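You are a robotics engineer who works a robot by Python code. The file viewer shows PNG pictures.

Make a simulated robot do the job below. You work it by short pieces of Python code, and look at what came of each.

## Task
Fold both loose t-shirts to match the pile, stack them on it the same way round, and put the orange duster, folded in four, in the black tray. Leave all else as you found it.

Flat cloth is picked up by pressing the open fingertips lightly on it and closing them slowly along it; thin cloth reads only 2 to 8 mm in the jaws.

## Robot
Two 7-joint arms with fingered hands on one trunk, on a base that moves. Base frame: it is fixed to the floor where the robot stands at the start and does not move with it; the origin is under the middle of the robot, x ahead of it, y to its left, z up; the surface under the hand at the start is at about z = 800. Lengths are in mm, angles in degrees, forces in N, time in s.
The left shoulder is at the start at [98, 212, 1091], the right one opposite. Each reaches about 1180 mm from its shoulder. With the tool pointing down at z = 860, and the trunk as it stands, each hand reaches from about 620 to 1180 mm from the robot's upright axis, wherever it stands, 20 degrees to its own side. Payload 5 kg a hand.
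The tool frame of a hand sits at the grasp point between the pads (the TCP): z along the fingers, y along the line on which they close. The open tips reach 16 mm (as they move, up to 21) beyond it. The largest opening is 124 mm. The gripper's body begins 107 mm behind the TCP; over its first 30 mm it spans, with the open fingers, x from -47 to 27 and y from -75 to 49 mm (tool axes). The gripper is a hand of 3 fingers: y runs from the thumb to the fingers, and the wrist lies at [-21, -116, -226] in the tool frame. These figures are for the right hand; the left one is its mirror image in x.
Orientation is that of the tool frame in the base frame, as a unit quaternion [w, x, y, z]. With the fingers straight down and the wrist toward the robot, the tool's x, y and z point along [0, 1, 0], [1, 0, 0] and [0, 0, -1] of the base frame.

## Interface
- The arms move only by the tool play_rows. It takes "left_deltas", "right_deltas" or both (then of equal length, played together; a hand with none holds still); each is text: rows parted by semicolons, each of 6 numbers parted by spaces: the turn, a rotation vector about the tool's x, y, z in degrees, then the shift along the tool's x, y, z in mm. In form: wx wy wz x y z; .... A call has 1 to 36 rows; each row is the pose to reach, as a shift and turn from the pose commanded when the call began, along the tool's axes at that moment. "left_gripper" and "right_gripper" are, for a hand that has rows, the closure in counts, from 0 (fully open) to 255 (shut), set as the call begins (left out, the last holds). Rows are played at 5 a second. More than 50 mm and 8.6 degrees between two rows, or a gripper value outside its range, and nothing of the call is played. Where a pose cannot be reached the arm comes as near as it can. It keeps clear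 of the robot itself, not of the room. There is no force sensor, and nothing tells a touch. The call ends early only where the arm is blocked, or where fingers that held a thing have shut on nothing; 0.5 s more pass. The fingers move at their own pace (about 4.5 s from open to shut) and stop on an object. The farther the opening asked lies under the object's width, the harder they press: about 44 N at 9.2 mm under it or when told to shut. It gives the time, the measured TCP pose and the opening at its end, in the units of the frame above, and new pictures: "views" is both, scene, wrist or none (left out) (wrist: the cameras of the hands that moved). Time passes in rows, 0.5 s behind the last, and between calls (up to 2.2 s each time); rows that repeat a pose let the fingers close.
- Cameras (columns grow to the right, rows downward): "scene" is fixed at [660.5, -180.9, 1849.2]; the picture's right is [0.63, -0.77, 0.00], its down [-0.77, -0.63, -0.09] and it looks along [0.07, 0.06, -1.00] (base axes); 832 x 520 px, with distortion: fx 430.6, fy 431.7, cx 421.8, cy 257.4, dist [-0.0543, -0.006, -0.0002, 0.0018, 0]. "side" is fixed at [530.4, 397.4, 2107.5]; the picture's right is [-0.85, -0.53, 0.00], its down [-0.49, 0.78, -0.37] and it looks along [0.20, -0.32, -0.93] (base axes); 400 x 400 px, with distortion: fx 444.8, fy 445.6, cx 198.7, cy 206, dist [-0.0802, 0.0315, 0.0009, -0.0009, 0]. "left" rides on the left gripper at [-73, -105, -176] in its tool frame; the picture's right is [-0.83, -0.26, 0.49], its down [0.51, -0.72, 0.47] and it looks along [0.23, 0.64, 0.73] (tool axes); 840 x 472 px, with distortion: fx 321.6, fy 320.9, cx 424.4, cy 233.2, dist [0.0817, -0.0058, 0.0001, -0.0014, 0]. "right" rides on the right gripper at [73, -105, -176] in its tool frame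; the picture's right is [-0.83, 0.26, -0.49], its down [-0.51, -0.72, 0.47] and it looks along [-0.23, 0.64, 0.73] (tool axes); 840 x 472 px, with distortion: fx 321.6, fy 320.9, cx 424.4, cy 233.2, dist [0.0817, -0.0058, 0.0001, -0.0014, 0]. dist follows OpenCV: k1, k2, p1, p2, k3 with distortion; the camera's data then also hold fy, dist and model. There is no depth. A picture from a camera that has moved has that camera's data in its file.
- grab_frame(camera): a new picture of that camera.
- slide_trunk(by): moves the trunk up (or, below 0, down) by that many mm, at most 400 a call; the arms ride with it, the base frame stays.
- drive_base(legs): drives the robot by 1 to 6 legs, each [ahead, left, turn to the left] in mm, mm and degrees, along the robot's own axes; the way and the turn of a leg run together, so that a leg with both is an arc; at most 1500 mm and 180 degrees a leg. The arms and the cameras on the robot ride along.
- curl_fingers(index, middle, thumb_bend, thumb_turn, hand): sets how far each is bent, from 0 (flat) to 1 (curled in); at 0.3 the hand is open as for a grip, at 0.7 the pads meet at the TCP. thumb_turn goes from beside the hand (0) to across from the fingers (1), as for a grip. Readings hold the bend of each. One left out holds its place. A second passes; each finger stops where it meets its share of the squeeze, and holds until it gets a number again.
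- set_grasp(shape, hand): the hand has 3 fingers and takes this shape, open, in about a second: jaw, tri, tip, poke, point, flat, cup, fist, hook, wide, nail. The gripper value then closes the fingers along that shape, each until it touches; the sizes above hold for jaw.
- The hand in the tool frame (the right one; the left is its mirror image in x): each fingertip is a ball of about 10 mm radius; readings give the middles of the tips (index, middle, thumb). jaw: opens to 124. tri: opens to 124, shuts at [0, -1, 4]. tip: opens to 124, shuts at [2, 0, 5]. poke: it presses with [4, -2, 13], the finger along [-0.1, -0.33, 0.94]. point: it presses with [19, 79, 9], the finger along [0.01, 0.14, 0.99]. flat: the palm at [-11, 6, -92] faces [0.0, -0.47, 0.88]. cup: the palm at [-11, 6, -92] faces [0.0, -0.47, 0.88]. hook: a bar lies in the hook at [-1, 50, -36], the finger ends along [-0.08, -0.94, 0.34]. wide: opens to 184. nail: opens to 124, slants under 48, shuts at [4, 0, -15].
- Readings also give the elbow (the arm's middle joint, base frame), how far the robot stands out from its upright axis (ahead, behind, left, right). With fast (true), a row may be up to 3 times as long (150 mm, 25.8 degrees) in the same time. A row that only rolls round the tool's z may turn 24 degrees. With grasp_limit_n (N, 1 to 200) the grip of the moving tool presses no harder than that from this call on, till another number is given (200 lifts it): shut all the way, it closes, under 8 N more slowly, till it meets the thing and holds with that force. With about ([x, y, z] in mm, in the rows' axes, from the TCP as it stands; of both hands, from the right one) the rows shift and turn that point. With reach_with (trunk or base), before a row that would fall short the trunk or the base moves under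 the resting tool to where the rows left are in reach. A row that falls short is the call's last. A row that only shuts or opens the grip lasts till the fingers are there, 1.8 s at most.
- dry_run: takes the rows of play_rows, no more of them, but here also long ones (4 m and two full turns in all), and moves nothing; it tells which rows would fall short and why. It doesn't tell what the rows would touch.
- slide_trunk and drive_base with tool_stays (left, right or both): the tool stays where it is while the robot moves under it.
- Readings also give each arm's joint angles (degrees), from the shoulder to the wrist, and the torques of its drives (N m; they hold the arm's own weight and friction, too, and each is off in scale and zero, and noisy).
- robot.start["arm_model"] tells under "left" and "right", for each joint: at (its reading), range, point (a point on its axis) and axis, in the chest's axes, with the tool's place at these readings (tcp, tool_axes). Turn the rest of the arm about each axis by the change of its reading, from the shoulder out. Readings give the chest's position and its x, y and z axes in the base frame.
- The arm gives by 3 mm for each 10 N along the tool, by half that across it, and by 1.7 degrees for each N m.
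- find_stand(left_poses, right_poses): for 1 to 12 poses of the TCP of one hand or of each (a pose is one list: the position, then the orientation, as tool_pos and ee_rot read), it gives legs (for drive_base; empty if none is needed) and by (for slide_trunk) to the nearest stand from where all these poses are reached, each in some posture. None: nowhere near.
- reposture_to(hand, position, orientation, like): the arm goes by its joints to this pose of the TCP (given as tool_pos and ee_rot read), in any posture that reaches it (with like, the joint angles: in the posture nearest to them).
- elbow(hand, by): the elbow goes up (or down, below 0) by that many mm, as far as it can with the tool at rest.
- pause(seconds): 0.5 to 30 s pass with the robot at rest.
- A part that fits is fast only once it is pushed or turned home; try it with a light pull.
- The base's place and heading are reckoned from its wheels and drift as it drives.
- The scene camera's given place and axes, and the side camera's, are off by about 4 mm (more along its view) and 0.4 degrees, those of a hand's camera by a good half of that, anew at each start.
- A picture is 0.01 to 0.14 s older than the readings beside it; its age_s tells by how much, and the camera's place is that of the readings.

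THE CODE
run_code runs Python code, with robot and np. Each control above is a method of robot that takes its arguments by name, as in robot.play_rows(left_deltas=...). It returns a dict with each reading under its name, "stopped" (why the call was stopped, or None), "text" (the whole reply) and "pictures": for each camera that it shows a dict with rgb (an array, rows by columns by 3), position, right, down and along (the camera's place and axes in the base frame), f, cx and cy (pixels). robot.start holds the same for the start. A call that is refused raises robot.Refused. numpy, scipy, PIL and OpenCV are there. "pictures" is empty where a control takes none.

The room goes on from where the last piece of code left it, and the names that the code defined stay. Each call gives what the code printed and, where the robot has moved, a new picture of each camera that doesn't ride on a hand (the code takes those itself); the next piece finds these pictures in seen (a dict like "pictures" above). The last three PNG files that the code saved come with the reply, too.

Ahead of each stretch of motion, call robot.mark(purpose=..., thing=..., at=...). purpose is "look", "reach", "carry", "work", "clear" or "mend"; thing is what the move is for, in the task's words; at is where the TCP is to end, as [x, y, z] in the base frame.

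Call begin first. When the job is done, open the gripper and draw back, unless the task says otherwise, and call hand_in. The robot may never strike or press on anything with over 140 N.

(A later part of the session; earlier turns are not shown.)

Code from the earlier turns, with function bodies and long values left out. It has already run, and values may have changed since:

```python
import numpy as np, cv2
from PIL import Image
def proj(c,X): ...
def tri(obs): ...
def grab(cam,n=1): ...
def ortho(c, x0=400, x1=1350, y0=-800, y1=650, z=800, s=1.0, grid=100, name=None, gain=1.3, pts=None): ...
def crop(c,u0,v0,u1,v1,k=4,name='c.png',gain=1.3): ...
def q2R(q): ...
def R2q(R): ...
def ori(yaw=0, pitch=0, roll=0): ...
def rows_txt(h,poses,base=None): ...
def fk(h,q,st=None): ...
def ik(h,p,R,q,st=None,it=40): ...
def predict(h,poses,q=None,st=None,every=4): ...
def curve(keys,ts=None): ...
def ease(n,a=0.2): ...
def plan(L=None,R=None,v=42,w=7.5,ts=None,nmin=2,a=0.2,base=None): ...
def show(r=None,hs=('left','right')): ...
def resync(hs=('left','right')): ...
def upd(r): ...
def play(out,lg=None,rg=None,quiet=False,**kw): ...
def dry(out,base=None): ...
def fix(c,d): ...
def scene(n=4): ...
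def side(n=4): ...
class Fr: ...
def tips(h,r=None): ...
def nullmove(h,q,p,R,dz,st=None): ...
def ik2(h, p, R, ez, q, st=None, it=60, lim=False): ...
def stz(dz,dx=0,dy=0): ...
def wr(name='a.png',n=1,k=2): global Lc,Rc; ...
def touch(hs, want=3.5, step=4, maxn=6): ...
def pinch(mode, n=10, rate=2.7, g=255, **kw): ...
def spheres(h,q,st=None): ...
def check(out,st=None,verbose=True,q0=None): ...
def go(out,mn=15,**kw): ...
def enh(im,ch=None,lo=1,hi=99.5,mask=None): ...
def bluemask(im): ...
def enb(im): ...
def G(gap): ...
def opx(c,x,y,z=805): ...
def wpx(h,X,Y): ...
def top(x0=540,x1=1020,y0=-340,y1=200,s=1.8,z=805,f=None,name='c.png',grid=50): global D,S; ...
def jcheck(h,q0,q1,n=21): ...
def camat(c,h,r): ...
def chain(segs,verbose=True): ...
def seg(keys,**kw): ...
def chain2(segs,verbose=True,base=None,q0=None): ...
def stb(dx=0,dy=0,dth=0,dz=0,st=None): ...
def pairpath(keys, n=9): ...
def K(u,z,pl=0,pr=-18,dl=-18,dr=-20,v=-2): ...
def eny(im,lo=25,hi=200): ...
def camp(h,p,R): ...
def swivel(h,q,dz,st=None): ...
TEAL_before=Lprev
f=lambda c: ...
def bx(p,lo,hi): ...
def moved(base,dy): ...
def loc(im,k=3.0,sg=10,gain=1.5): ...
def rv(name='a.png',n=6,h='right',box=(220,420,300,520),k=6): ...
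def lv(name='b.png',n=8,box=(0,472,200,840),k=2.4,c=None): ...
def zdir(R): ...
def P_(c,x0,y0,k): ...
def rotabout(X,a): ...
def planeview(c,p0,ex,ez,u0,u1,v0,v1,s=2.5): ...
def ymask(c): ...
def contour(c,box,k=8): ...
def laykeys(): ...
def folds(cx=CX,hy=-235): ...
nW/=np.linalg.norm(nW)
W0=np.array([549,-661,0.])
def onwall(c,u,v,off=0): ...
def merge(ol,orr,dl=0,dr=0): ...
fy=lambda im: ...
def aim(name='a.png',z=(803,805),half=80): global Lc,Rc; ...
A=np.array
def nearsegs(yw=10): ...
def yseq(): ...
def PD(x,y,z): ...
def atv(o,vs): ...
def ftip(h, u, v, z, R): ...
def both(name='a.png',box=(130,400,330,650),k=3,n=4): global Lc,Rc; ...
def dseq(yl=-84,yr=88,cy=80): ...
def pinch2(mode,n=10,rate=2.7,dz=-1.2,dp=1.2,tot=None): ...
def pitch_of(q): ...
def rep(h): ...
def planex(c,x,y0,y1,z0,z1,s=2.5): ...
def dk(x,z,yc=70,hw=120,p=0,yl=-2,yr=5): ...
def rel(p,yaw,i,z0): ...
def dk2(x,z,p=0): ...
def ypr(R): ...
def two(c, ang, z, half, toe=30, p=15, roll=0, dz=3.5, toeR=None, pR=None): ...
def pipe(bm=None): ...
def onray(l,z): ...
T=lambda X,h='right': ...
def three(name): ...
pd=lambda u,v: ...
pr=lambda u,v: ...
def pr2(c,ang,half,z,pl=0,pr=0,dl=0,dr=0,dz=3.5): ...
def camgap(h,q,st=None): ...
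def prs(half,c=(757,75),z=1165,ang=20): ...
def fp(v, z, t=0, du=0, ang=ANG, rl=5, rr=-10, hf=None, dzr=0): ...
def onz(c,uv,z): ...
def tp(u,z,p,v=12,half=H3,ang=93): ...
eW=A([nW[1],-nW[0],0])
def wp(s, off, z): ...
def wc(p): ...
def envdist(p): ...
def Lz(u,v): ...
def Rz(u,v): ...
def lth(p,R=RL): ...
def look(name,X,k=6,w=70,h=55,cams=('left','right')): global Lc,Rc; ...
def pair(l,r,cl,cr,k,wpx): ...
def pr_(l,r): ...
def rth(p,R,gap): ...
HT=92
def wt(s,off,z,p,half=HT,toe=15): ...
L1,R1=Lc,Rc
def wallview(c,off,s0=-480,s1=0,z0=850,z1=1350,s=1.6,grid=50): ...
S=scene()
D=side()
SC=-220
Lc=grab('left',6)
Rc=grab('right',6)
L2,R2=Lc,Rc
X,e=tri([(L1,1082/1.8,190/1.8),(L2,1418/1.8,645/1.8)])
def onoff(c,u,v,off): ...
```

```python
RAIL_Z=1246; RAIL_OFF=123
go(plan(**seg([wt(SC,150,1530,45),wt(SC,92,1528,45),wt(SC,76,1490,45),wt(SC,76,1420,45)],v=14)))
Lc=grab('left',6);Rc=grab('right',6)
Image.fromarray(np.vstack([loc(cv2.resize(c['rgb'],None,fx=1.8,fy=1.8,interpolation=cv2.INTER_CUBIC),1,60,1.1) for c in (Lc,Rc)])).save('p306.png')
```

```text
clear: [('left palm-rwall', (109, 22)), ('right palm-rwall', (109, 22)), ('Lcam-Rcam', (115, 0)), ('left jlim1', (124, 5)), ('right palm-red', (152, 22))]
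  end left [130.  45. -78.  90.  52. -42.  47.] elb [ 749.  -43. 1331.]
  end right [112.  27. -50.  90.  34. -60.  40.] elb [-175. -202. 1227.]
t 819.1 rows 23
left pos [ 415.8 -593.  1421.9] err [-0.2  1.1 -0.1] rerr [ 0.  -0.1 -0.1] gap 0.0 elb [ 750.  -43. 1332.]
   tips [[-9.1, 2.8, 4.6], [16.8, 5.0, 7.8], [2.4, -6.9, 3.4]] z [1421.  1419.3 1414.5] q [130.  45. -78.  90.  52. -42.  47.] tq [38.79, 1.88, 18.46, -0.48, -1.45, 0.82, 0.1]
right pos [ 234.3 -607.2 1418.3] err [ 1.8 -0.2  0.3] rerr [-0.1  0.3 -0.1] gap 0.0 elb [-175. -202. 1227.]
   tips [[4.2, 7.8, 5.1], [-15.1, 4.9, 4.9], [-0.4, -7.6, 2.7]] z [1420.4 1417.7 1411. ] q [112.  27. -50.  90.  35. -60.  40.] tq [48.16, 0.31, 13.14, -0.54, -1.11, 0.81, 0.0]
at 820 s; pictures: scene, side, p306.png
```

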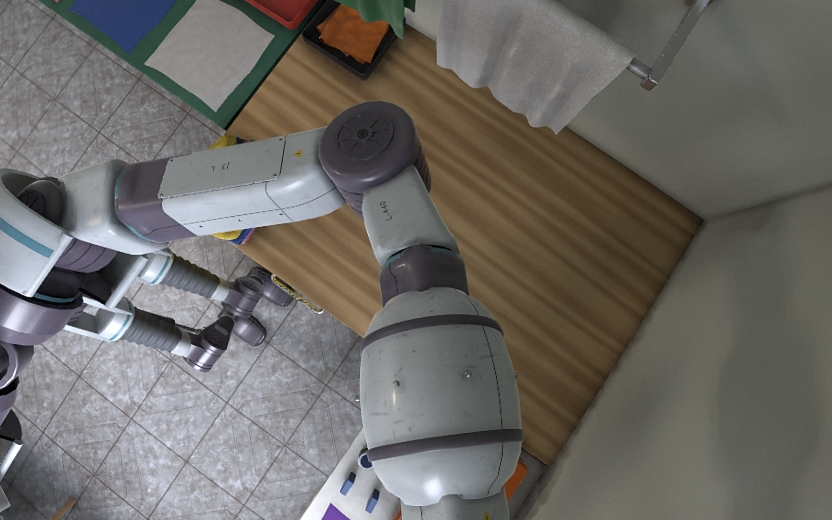

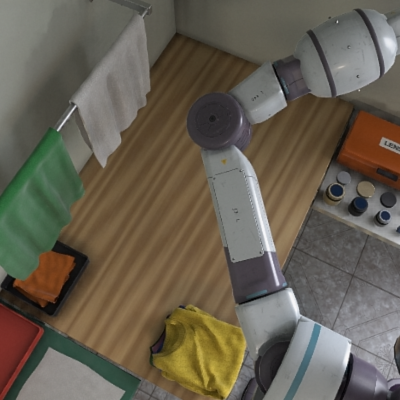

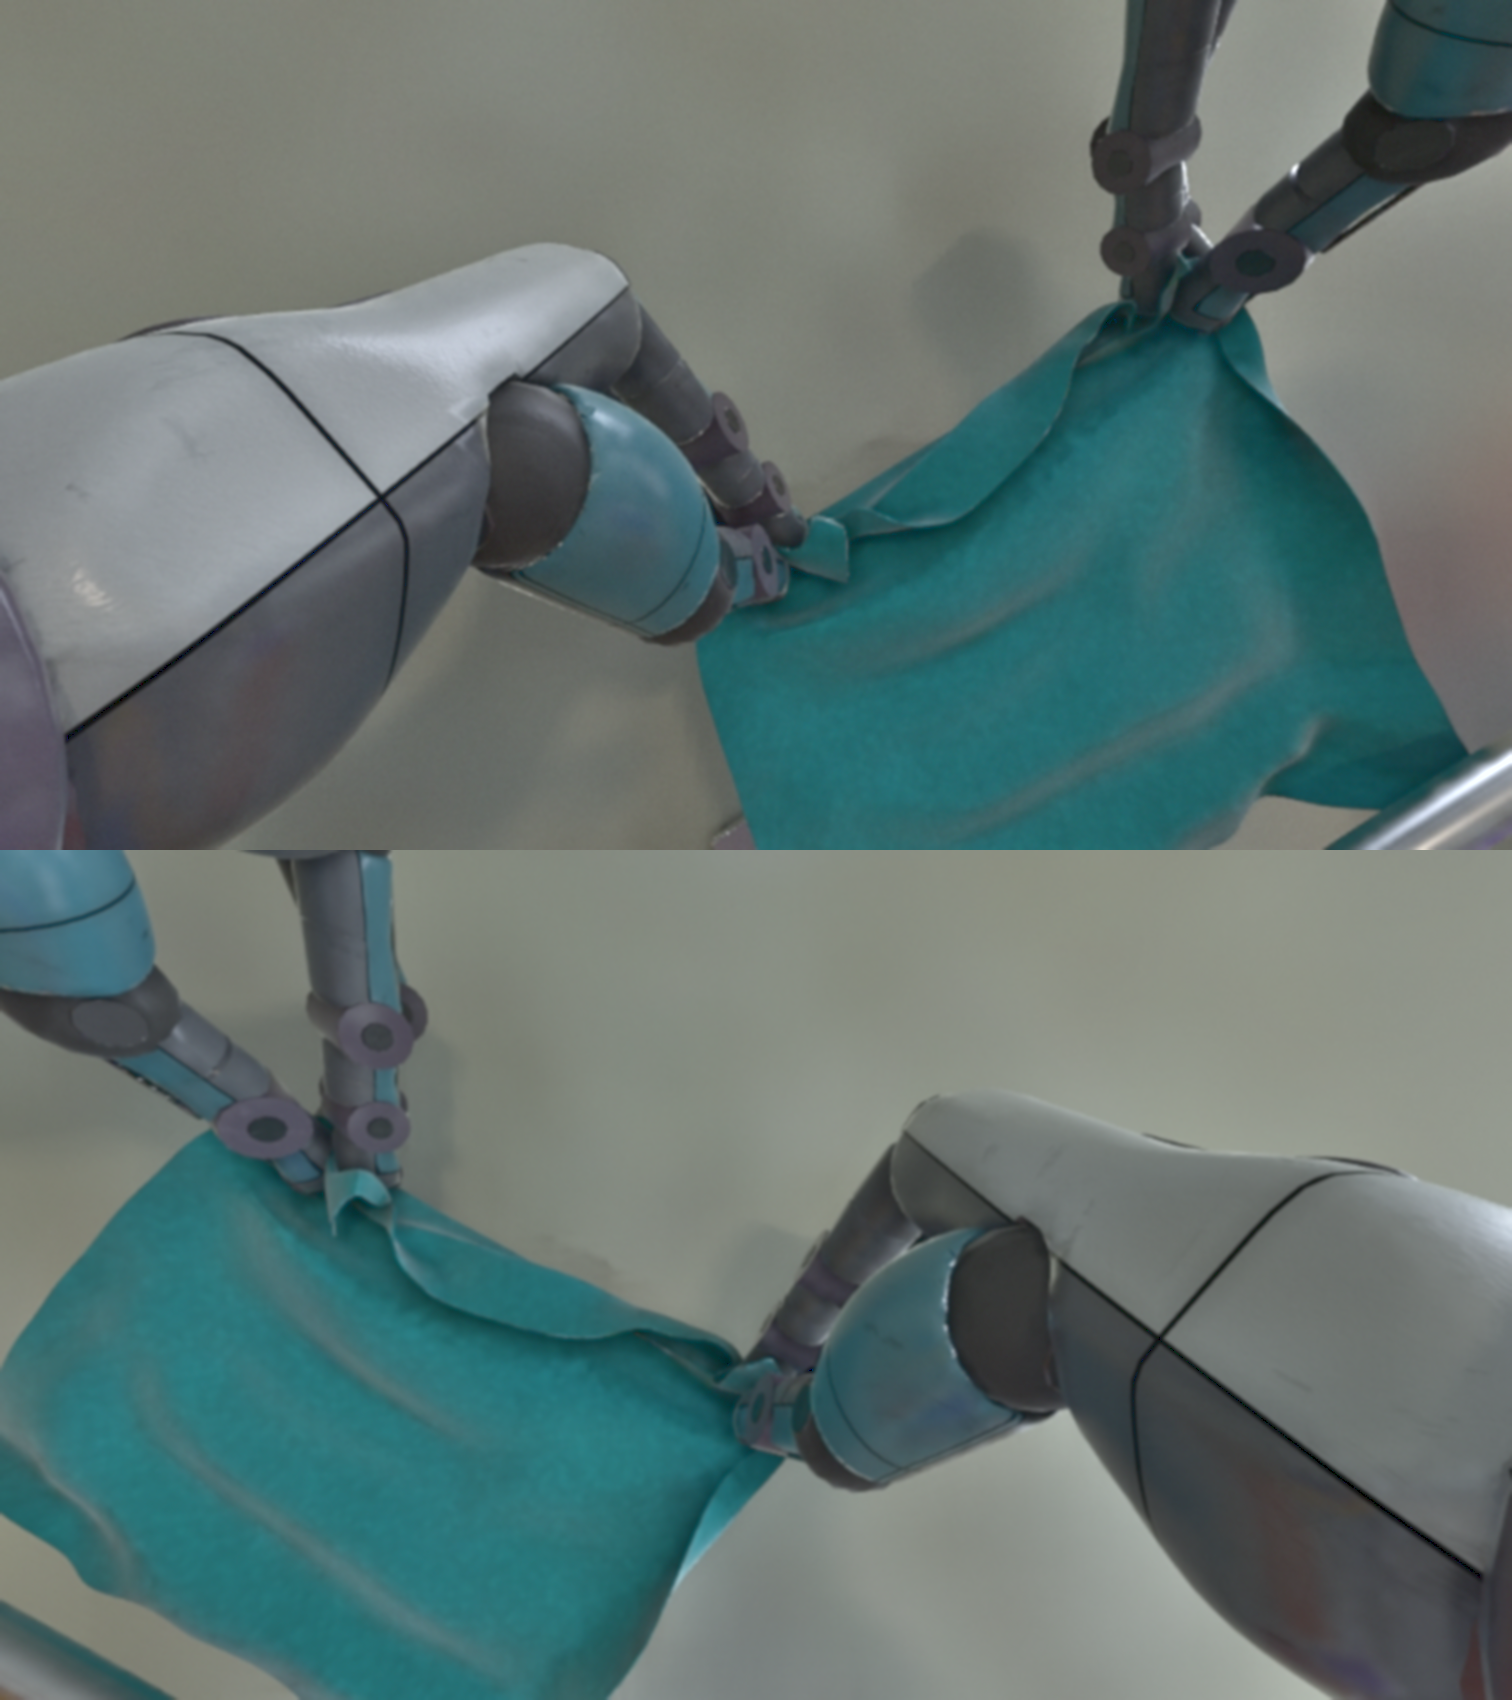

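```python
go(plan(**seg([wt(SC,78,1365,45),wt(SC,88,1340,45),wt(SC,125,1338,46),wt(SC,160,1328,48)],v=12)))
Lc=grab('left',6);Rc=grab('right',6); L3,R3=Lc,Rc
Image.fromarray(np.vstack([loc(cv2.resize(c['rgb'],None,fx=1.8,fy=1.8,interpolation=cv2.INTER_CUBIC),1,60,1.1) for c in (Lc,Rc)])).save('p307.png')
Image.fromarray(np.hstack([wallview(c,112,z0=1050,z1=1400) for c in (L3,R3)])).save('p308.png')
```

```text
clear: [('right palm-red', (74, 9)), ('left palm-brack', (102, 9)), ('left palm-rwall', (109, 1)), ('right palm-rwall', (109, 0)), ('Lcam-Rcam', (115, 0))]
  end left [120.  55. -75. 110.  33. -44.  63.] elb [ 802.   10. 1268.]
  end right [100.  34. -49. 110.  24. -63.  50.] elb [-230. -169. 1148.]
t 823.9 rows 19
left pos [ 409.5 -509.7 1330. ] err [-0.6  0.6  0. ] rerr [-0.1  0.  -0.1] gap 0.0 elb [ 802.   10. 1269.]
   tips [[-9.1, 2.8, 4.6], [16.8, 5.0, 7.8], [2.4, -6.9, 3.4]] z [1329.3 1327.9 1322.5] q [120.  55. -75. 110.  33. -44.  63.] tq [34.39, 4.4, 18.66, 0.26, -1.49, 0.33, 0.13]
right pos [ 228.1 -523.5 1326. ] err [ 1.5 -0.3  0. ] rerr [-0.   0.2  0.2] gap 0.0 elb [-227. -169. 1146.]
   tips [[4.2, 7.8, 5.1], [-15.1, 4.9, 4.9], [-0.4, -7.6, 2.7]] z [1328.6 1325.8 1318.5] q [100.  34. -49. 110.  23. -63.  50.] tq [42.81, 2.54, 14.22, -0.96, -1.26, 0.61, -0.03]
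at 824 s; pictures: scene, side, p307.png, p308.png
```

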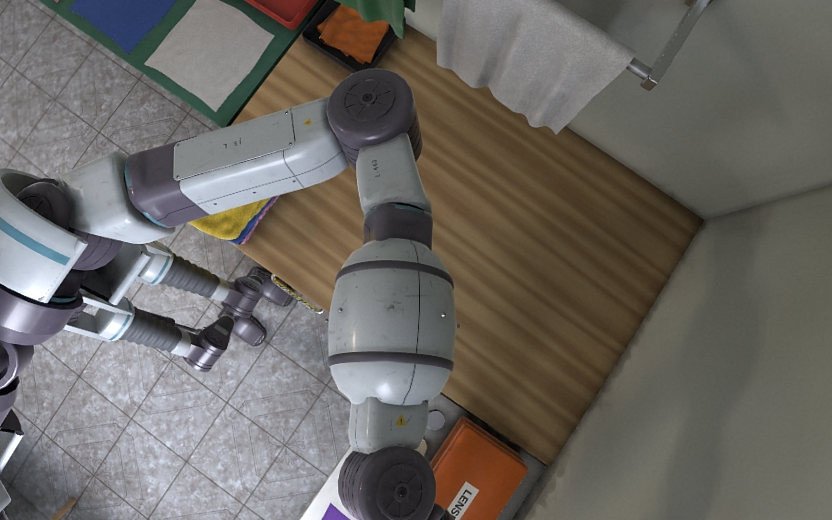

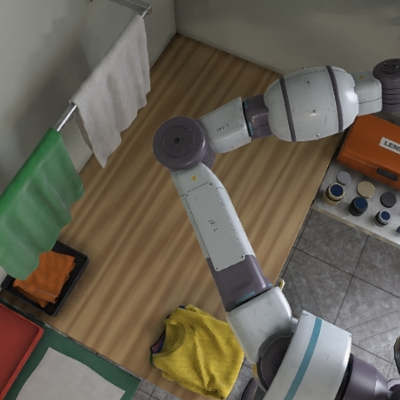

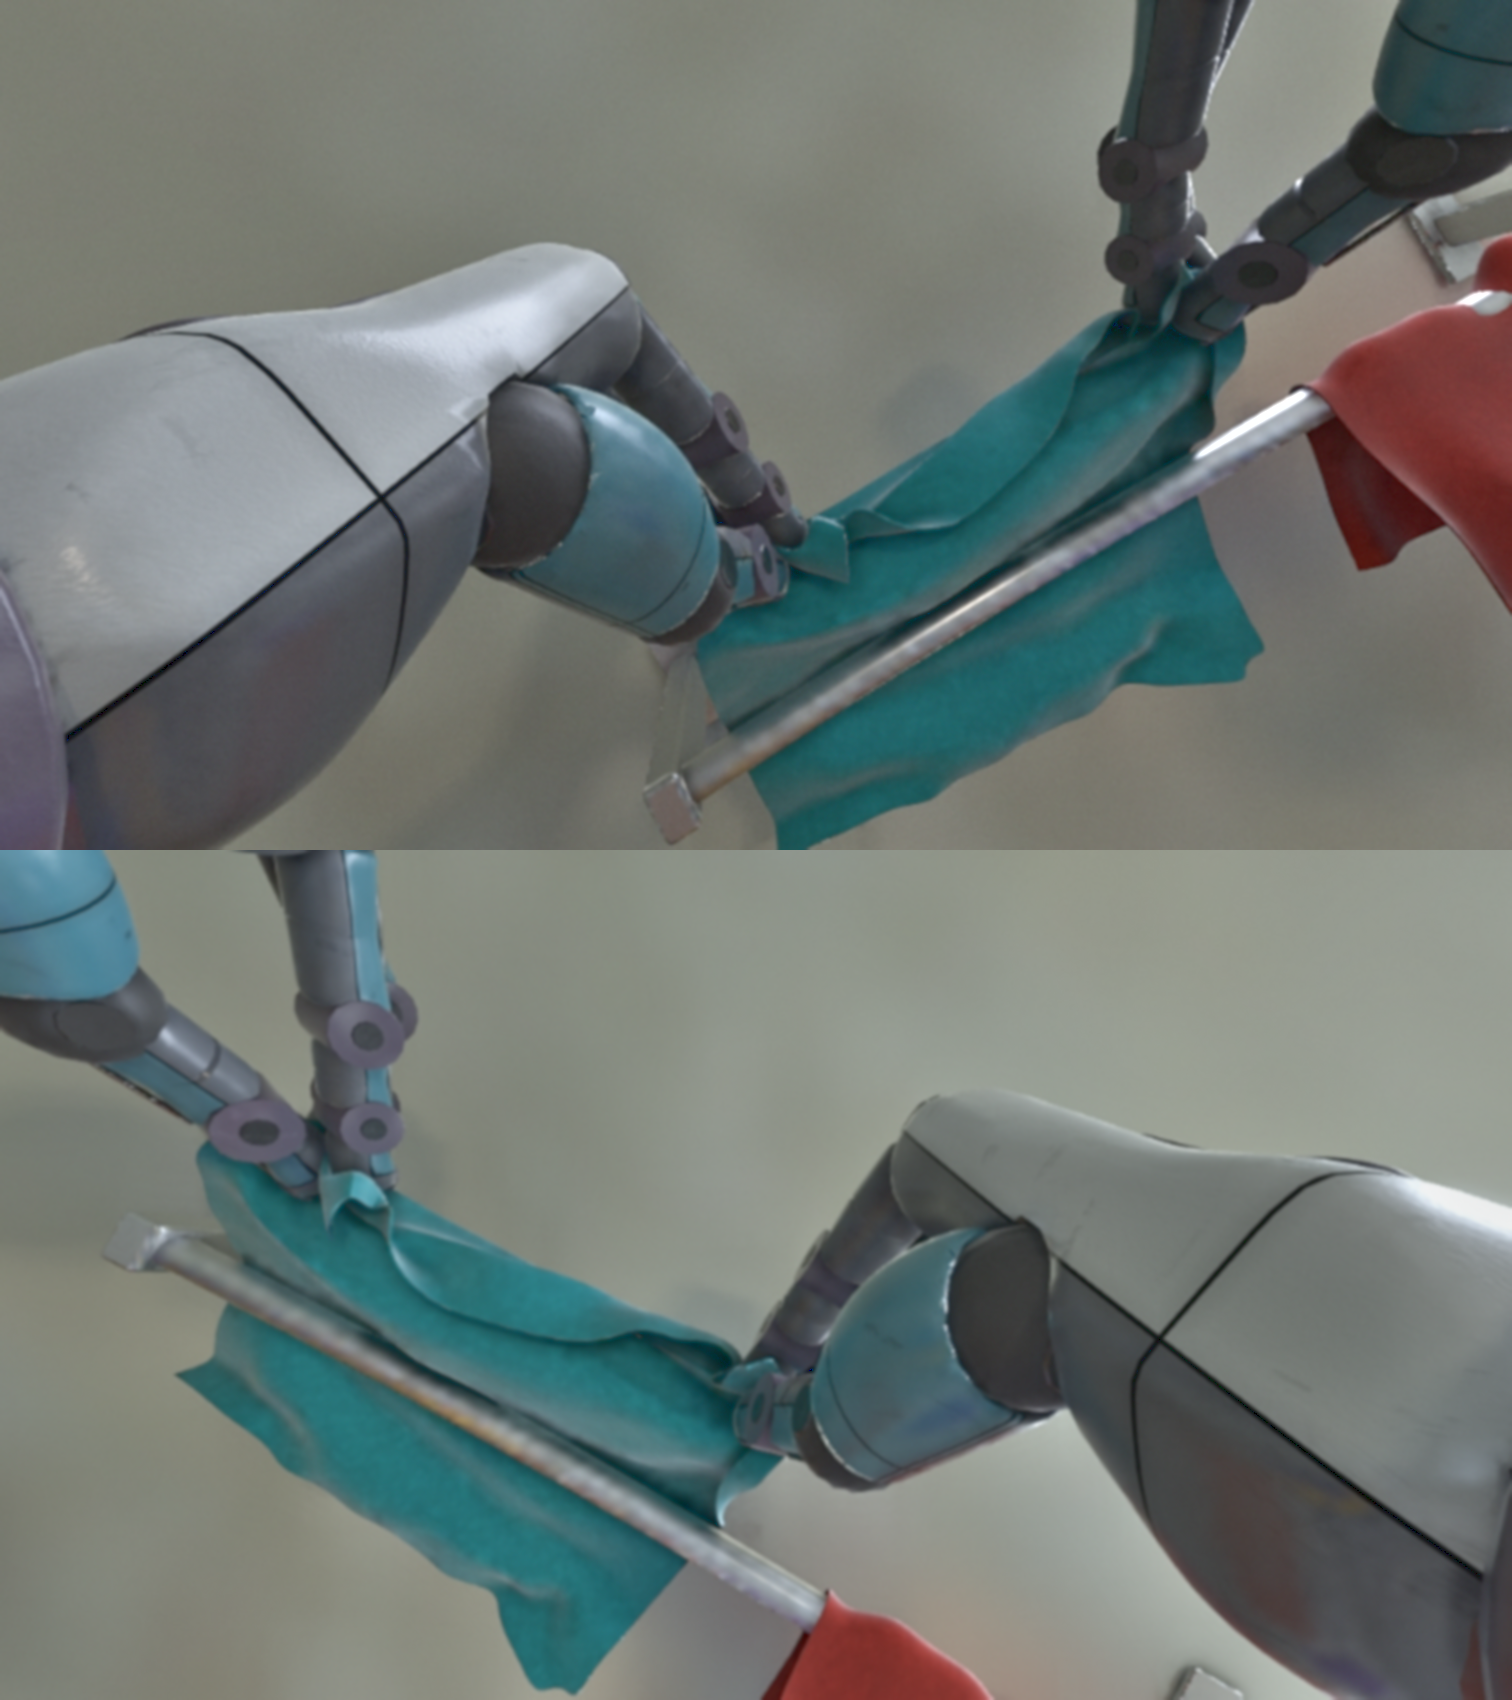

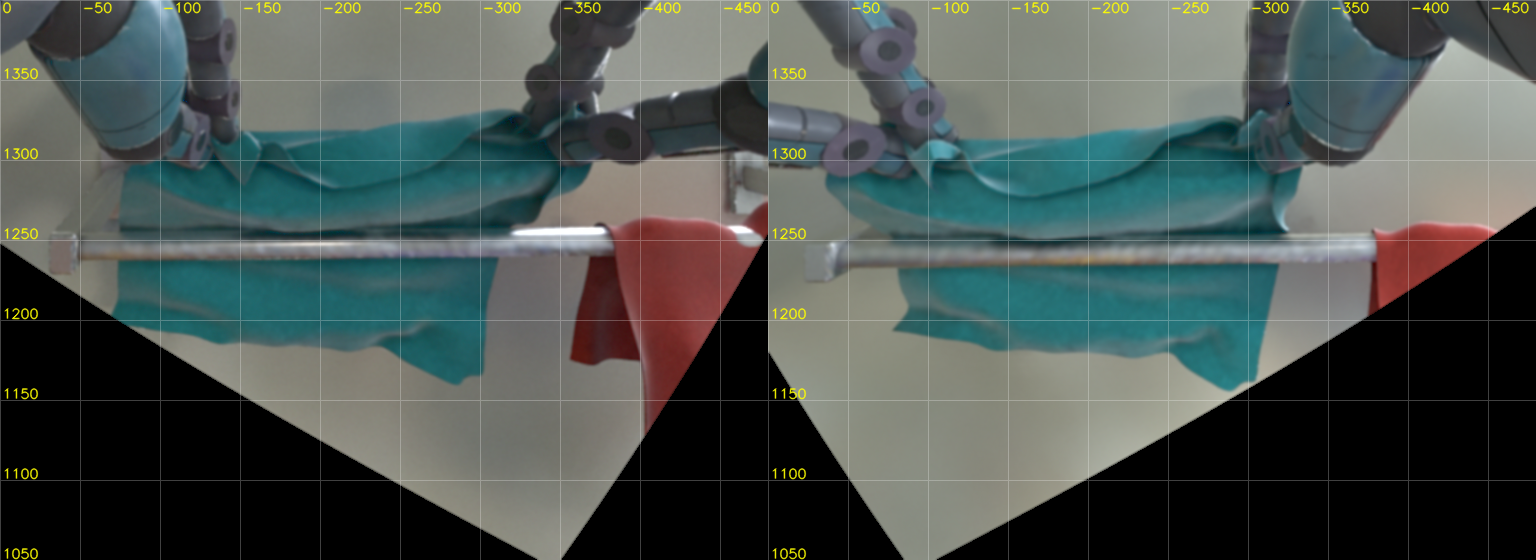

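```python
for k,(l,r) in {'BR':((1262,648),(575,1693)),'BR2':((1243,680),(540,1688)),'notch':((1120,683),(497,1592)),'wig':((935,798),(283,1470)),'brack':((672,810),(125,1243)),'red':((1297,385),(828,1592)),'railR':((1197,452),(720,1523)),'railL':((735,735),(243,1258))}.items():
    X,e=tri([(L3,l[0]/1.8,l[1]/1.8),(R3,r[0]/1.8,(r[1]-850)/1.8)]); print(k,wc(X).round(1),np.round(e[0],1))
print('red back bottom',onoff(L3,1360/1.8,570/1.8,100))
# where the towel hung at first
for uv in [(806/1.5,248/1.5),(927/1.5,168/1.5),(975/1.5,142/1.5)]: print([onoff(TEAL_before,*uv,o) for o in (115,135)])
```

```text
BR [-304.7  106.8 1160.3] 1.5
BR2 [-290.   105.2 1152. ] 0.8
notch [-247.7   85.3 1163.3] 1.4
wig [-139.3  107.1 1178.4] 1.8
brack [ -42.8  123.3 1242.8] 2.9
red [-379.2  109.9 1257. ] 2.1
railR [-324.2  108.8 1254.6] 0.3
railL [ -76.4  111.1 1252.3] 0.0
red back bottom [-367.  100. 1166.]
[array([ -88.,  115., 1127.]), array([ -82.,  135., 1128.])]
[array([-316.,  115., 1135.]), array([-306.,  135., 1136.])]
[array([-395.,  115., 1130.]), array([-383.,  135., 1131.])]
at 824 s; pictures: none, as the robot has not moved
```

```python
go(plan(**seg([wt(SC,190,1296,53),wt(SC,200,1256,60),wt(SC,188,1220,66),wt(SC,170,1200,70)],v=11)))
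Lc=grab('left',6);Rc=grab('right',6)
Image.fromarray(np.vstack([loc(cv2.resize(c['rgb'],None,fx=1.8,fy=1.8,interpolation=cv2.INTER_CUBIC),1,60,1.1) for c in (Lc,Rc)])).save('p309.png')
Image.fromarray(np.hstack([wallview(c,112,z0=1050,z1=1400) for c in (Lc,Rc)])).save('p310.png')
```

```text
clear: [('right palm-red', (71, 16)), ('left jlim4', (93, 9)), ('left palm-brack', (93, 16)), ('right jlim4', (94, 9)), ('left palm-rrail', (103, 16))]
  end left [ 86.  55. -61. 115. -30. -36.  98.] elb [ 803.   46. 1105.]
  end right [ 73.  33. -45. 115. -22. -41.  68.] elb [-232.  -85.  975.]
t 828.0 rows 17
left pos [ 409.2 -500.4 1201.3] err [-0.2 -0.  -0.7] rerr [ 0.1  0.1 -0. ] gap 0.0 elb [ 803.   46. 1106.]
   tips [[-9.0, 2.3, 6.0], [16.8, 5.0, 7.8], [3.4, -7.9, 2.4]] z [1201.6 1203.  1193. ] q [ 87.  55. -62. 115. -30. -36.  98.] tq [32.08, 13.75, 18.35, 6.67, -1.22, -0.7, 0.21]
right pos [ 227.8 -512.8 1198.2] err [1.9 0.4 0.2] rerr [-0.  -0.   0.1] gap 0.0 elb [-231.  -86.  977.]
   tips [[4.2, 7.8, 5.1], [-14.4, 3.8, 4.9], [-0.3, -8.4, 4.4]] z [1203.9 1199.8 1188.8] q [ 74.  34. -45. 115. -22. -41.  68.] tq [37.73, 4.92, 12.61, 6.08, -1.1, 0.32, 0.32]
at 828 s; pictures: scene, side, p309.png, p310.png
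```

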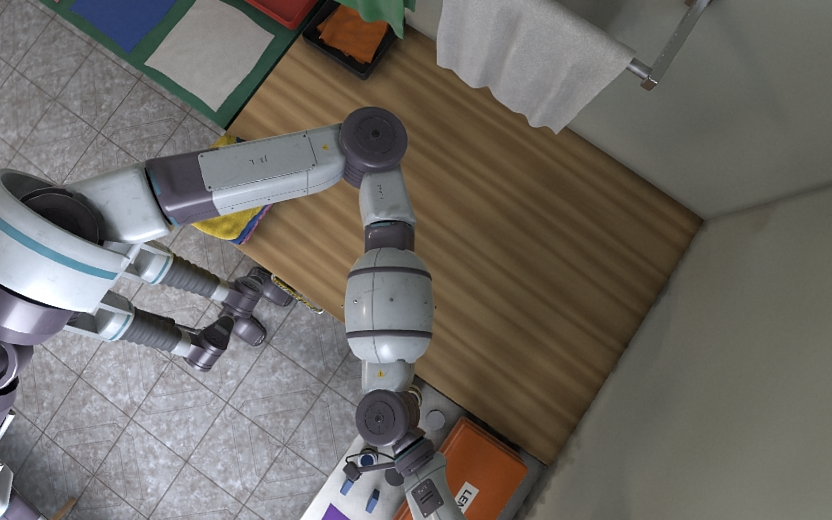

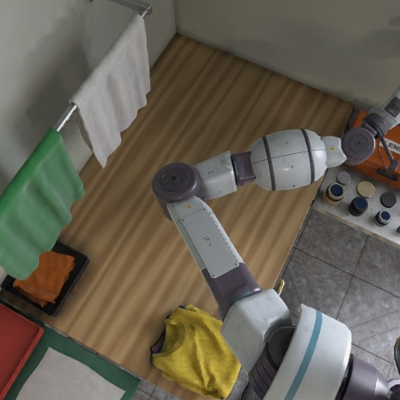

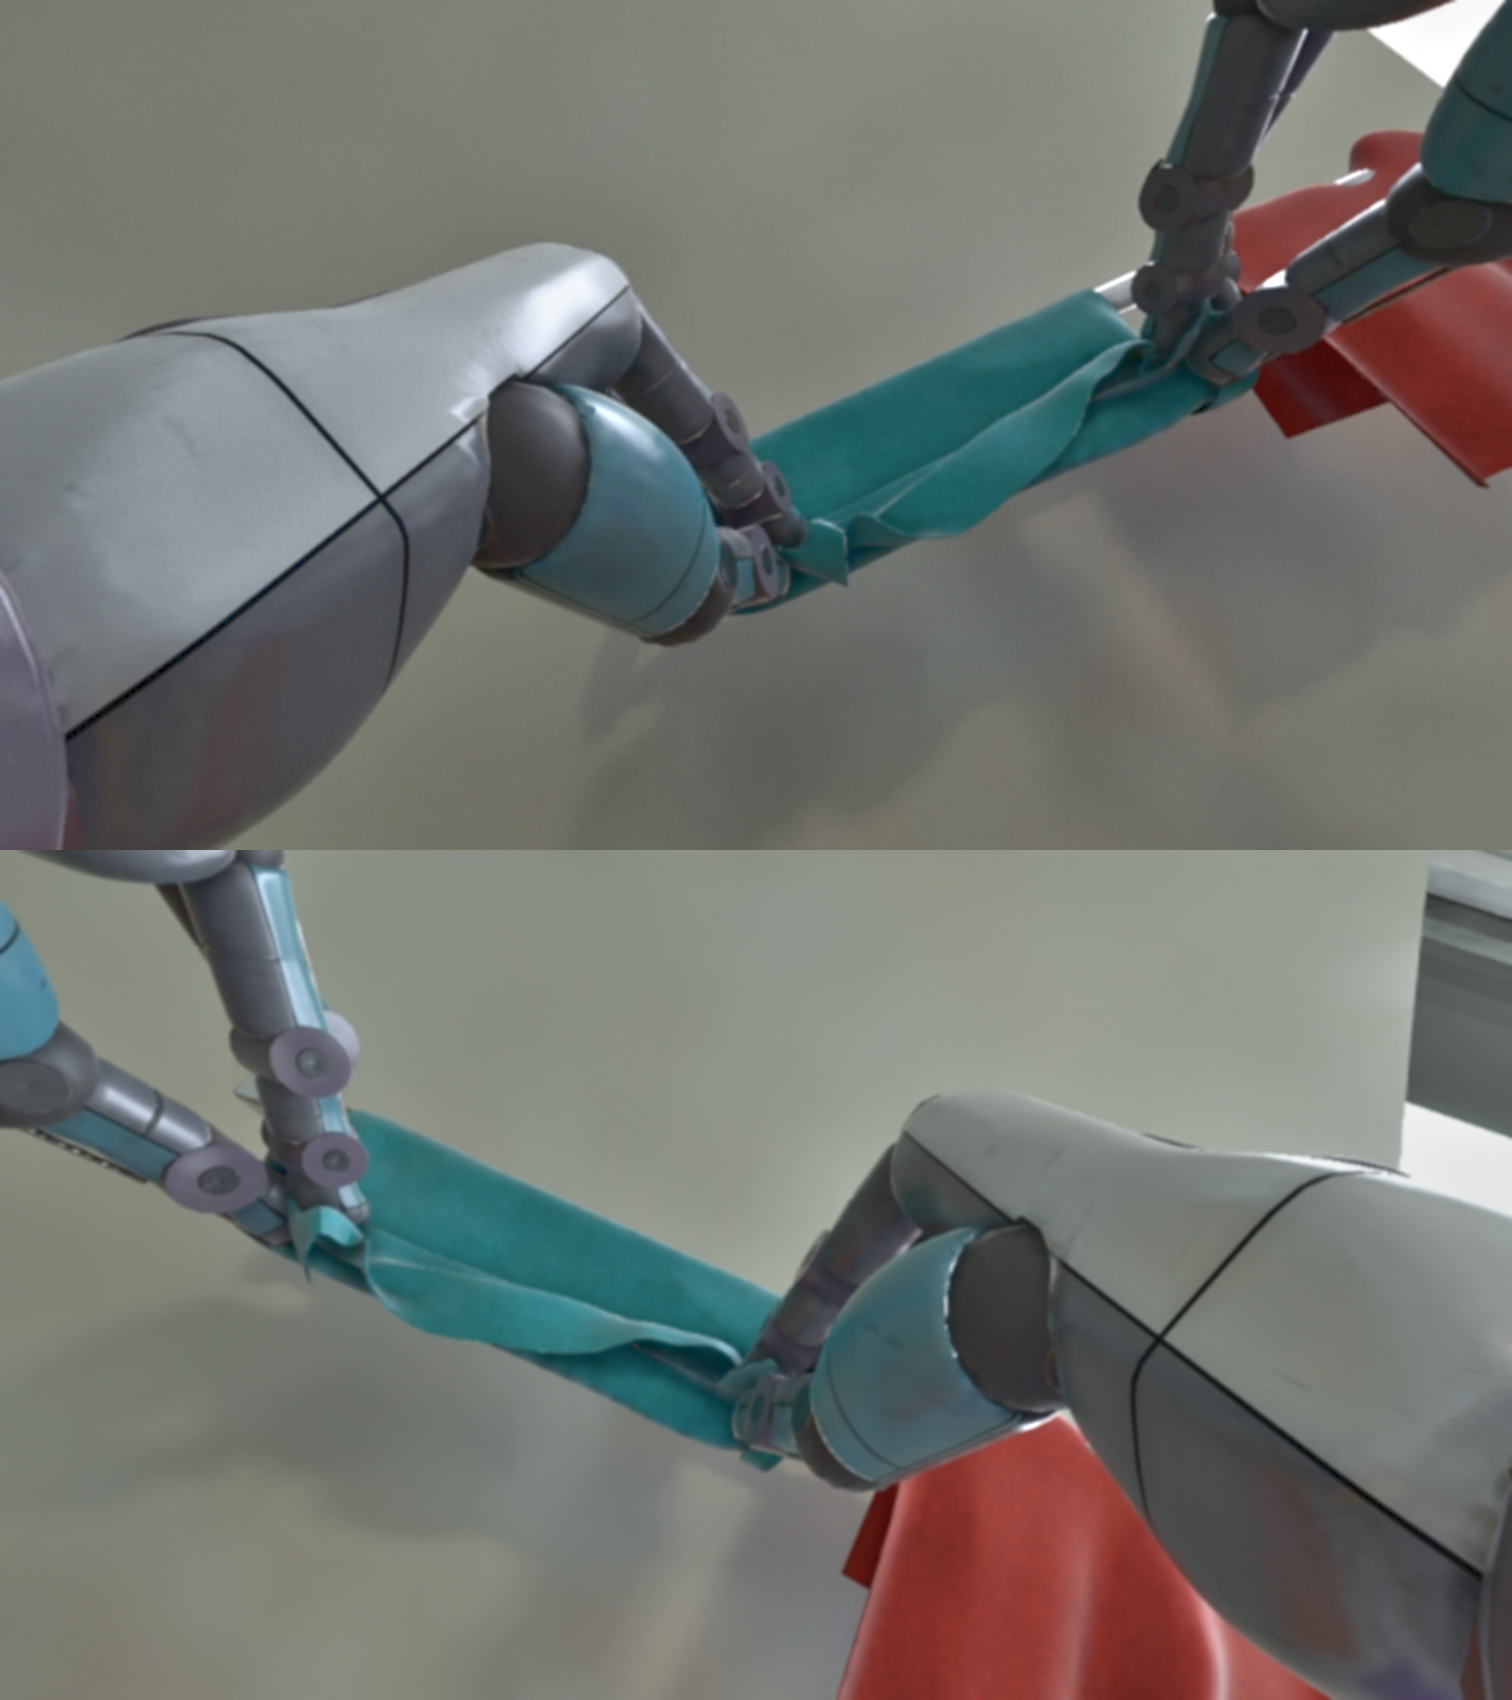

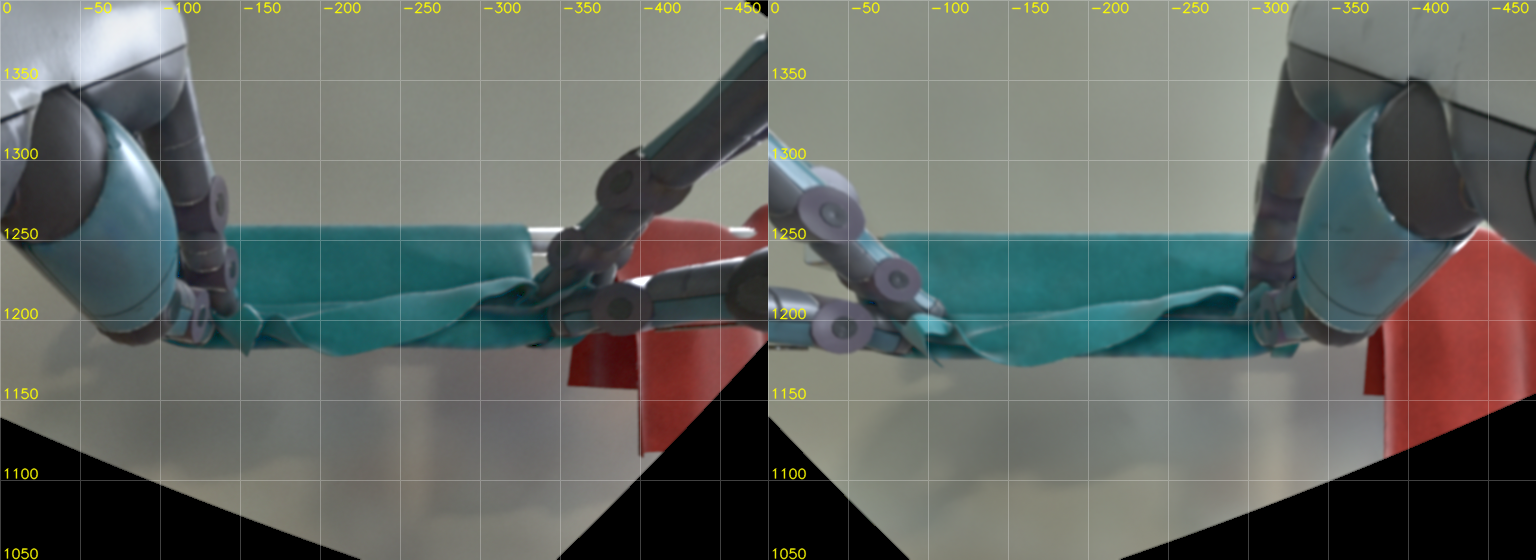

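```python
go(plan(**seg([wt(SC,188,1240,62),wt(SC,178,1300,52),wt(SC,130,1338,43),wt(SC,100,1330,40),wt(SC,102,1308,40),wt(SC,140,1306,42),wt(SC,168,1288,45)],v=13)))
Lc=grab('left',6);Rc=grab('right',6); L4,R4=Lc,Rc
Image.fromarray(np.vstack([loc(cv2.resize(c['rgb'],None,fx=1.8,fy=1.8,interpolation=cv2.INTER_CUBIC),1,60,1.1) for c in (Lc,Rc)])).save('p311.png')
Image.fromarray(np.hstack([wallview(c,108,z0=1050,z1=1400) for c in (Lc,Rc)])).save('p312.png')
```

```text
clear: [('right palm-red', (52, 24)), ('left palm-brack', (83, 24)), ('right palm-rrail', (99, 24)), ('left jlim4', (100, 6)), ('right jlim4', (101, 6))]
  end left [120.  56. -78. 112.  33. -44.  65.] elb [ 808.   17. 1266.]
  end right [ 99.  36. -51. 112.  24. -64.  52.] elb [-240. -161. 1138.]
t 835.6 rows 34
left pos [ 409.3 -502.4 1290.4] err [-0.3 -0.   0.4] rerr [-0.2  0.  -0. ] gap 0.0 elb [ 807.   17. 1264.]
   tips [[-8.9, 3.1, 4.9], [16.8, 5.0, 7.8], [3.0, -7.5, 2.6]] z [1289.5 1287.8 1283.1] q [120.  56. -78. 112.  33. -44.  64.] tq [33.78, 4.32, 18.85, -0.15, -1.54, 0.37, 0.02]
right pos [ 227.6 -515.  1286.4] err [1.6 0.2 0.4] rerr [ 0.4  0.3 -0. ] gap 0.0 elb [-239. -162. 1139.]
   tips [[4.2, 7.8, 5.1], [-14.4, 3.8, 4.9], [-0.3, -8.4, 4.4]] z [1288.4 1285.  1277.4] q [ 99.  36. -51. 112.  25. -64.  52.] tq [42.21, 2.28, 14.2, -0.63, -1.23, 0.49, 0.03]
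at 836 s; pictures: scene, side, p311.png, p312.png
```

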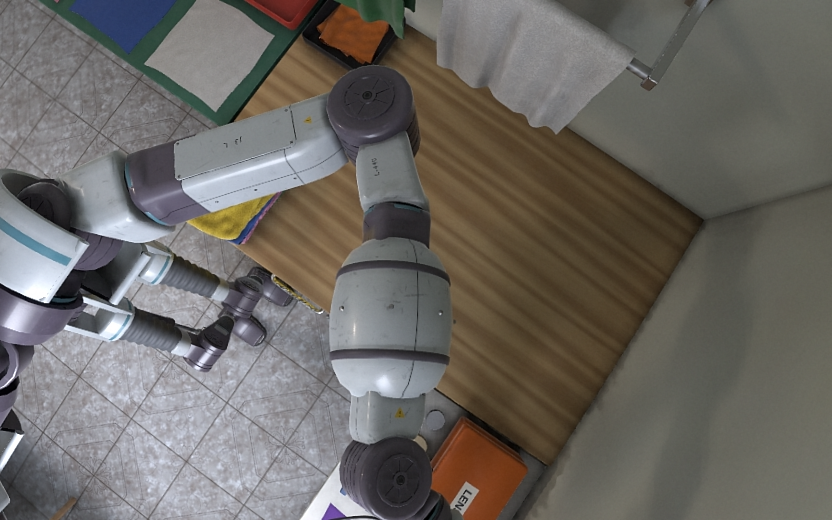

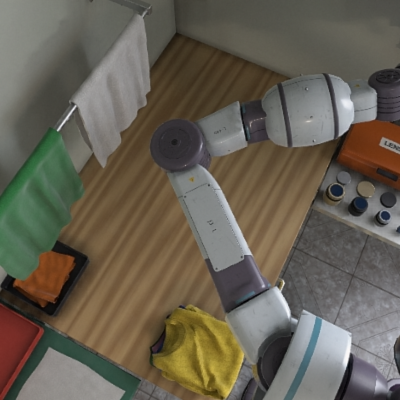

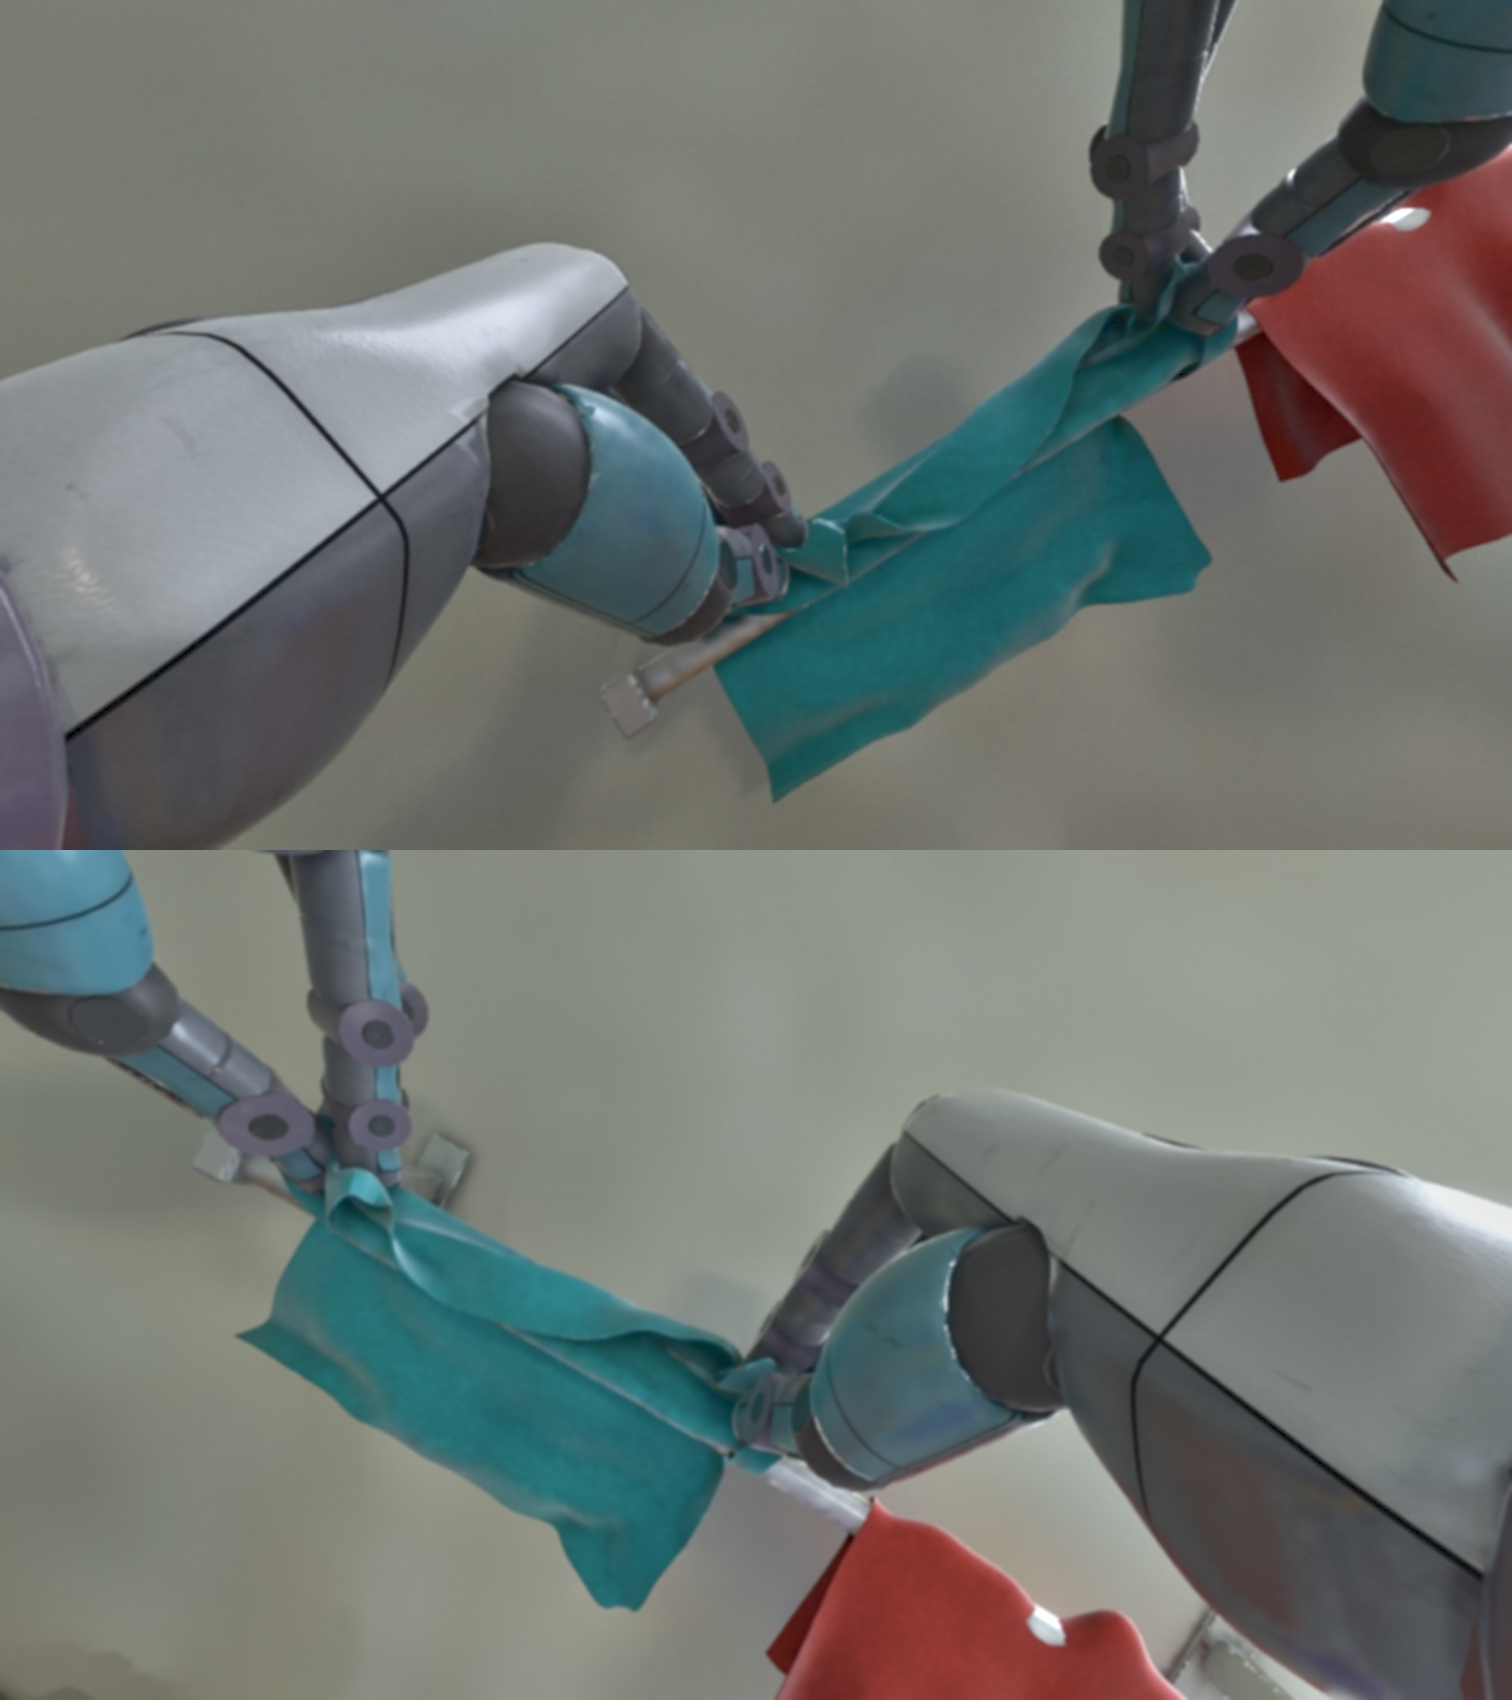

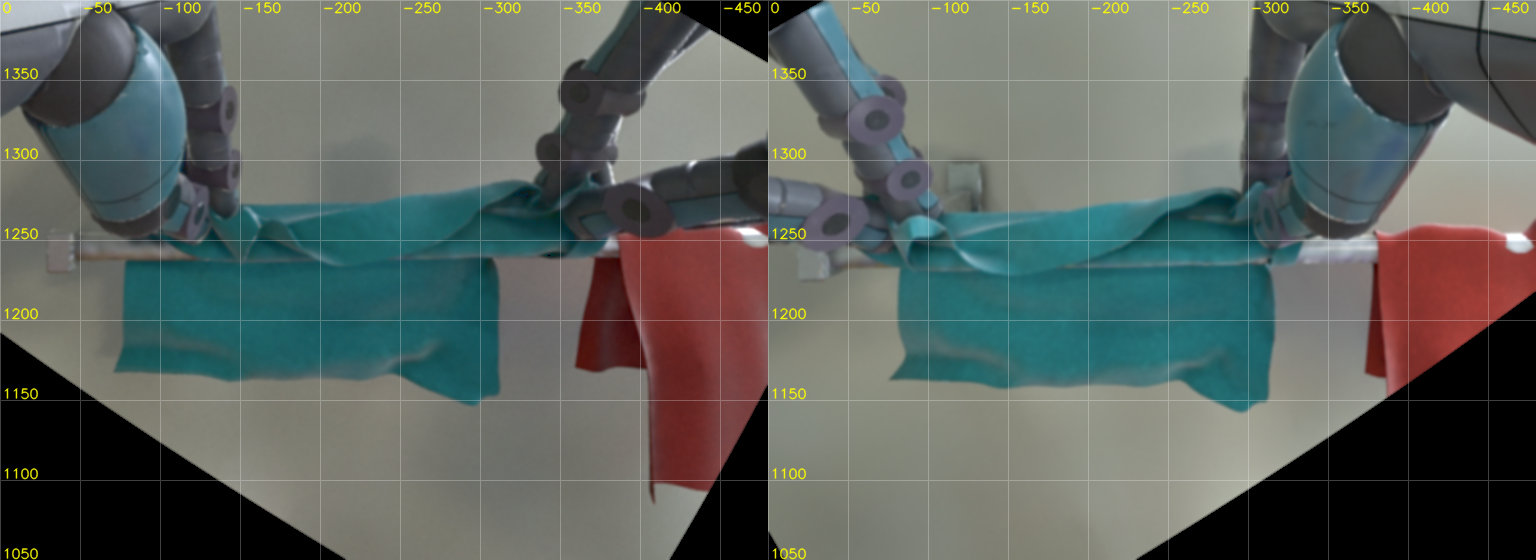

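```python
outs=chain2([seg([wt(SC,170,1280,45)],nmin=5),seg([wt(SC,182,1255,45),wt(SC,198,1220,45,half=HT+4),wt(SC,235,1195,46,half=HT+14),wt(SC,275,1190,48,half=HT+28)],v=10)])
print(chain2.ms)
robot.mark(purpose='clear',thing='teal towel',at=[float(v) for v in outs[1]['right'][-1][0]])
go({h:outs[0][h]+outs[1][h] for h in ('left','right')},lg=G(32),rg=G(32))
Lc=grab('left',6);Rc=grab('right',6); L5,R5=Lc,Rc
Image.fromarray(np.vstack([loc(cv2.resize(c['rgb'],None,fx=1.8,fy=1.8,interpolation=cv2.INTER_CUBIC),1,60,1.1) for c in (Lc,Rc)])).save('p313.png')
Image.fromarray(np.hstack([wallview(c,132,z0=1050,z1=1400) for c in (Lc,Rc)])).save('p314.png')
```

```text
clear: [('right palm-red', (68, 4)), ('left palm-brack', (99, 4)), ('Lcam-Rcam', (115, 0)), ('right palm-rrail', (116, 4)), ('left palm-rrail', (118, 4))]
  end left [119.  56. -78. 113.  32. -44.  65.] elb [ 809.   18. 1260.]
  end right [ 98.  36. -51. 112.  23. -64.  52.] elb [-242. -159. 1133.]
clear: [('right jlim4', (53, 19)), ('left jlim4', (55, 19)), ('right palm-red', (67, 1)), ('left elbow-towelG', (96, 19)), ('left palm-brack', (97, 3))]
  end left [106.  69. -76. 130.  13. -44.  79.] elb [ 856.  112. 1212.]
  end right [ 84.  45. -51. 131.  11. -64.  61.] elb [-310.  -87. 1069.]
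[68, 53]
clear: [('right jlim4', (53, 24)), ('left jlim4', (55, 24)), ('right palm-red', (67, 6)), ('left elbow-towelG', (96, 24)), ('left palm-brack', (97, 8))]
  end left [106.  69. -76. 130.  13. -44.  79.] elb [ 856.  112. 1212.]
  end right [ 84.  45. -51. 131.  11. -64.  61.] elb [-310.  -87. 1069.]
t 841.6 rows 25
left pos [ 430.2 -392.8 1192. ] err [ 0.2  0.9 -0. ] rerr [ 0.2  0.1 -0.1] gap 33.6 elb [ 855.  112. 1213.]
   tips [[-8.2, 25.1, 5.5], [15.0, 26.7, 5.2], [-0.3, -26.8, 3.4]] z [1207.2 1207.8 1169.9] q [106.  69. -76. 130.  13. -45.  78.] tq [26.22, 7.18, 17.98, 2.86, -1.48, 0.3, 0.11]
right pos [ 191.5 -410.1 1188.4] err [0.9 0.3 0.4] rerr [ 0.2 -0.   0.3] gap 33.2 elb [-309.  -87. 1069.]
   tips [[7.8, 25.9, 5.1], [-16.0, 25.1, 4.8], [0.6, -26.2, 2.8]] z [1204.4 1203.1 1167.1] q [ 84.  45. -51. 131.  11. -65.  61.] tq [34.19, 4.19, 12.89, -0.28, -1.14, 0.71, 0.16]
at 842 s; pictures: scene, side, p313.png, p314.png
```

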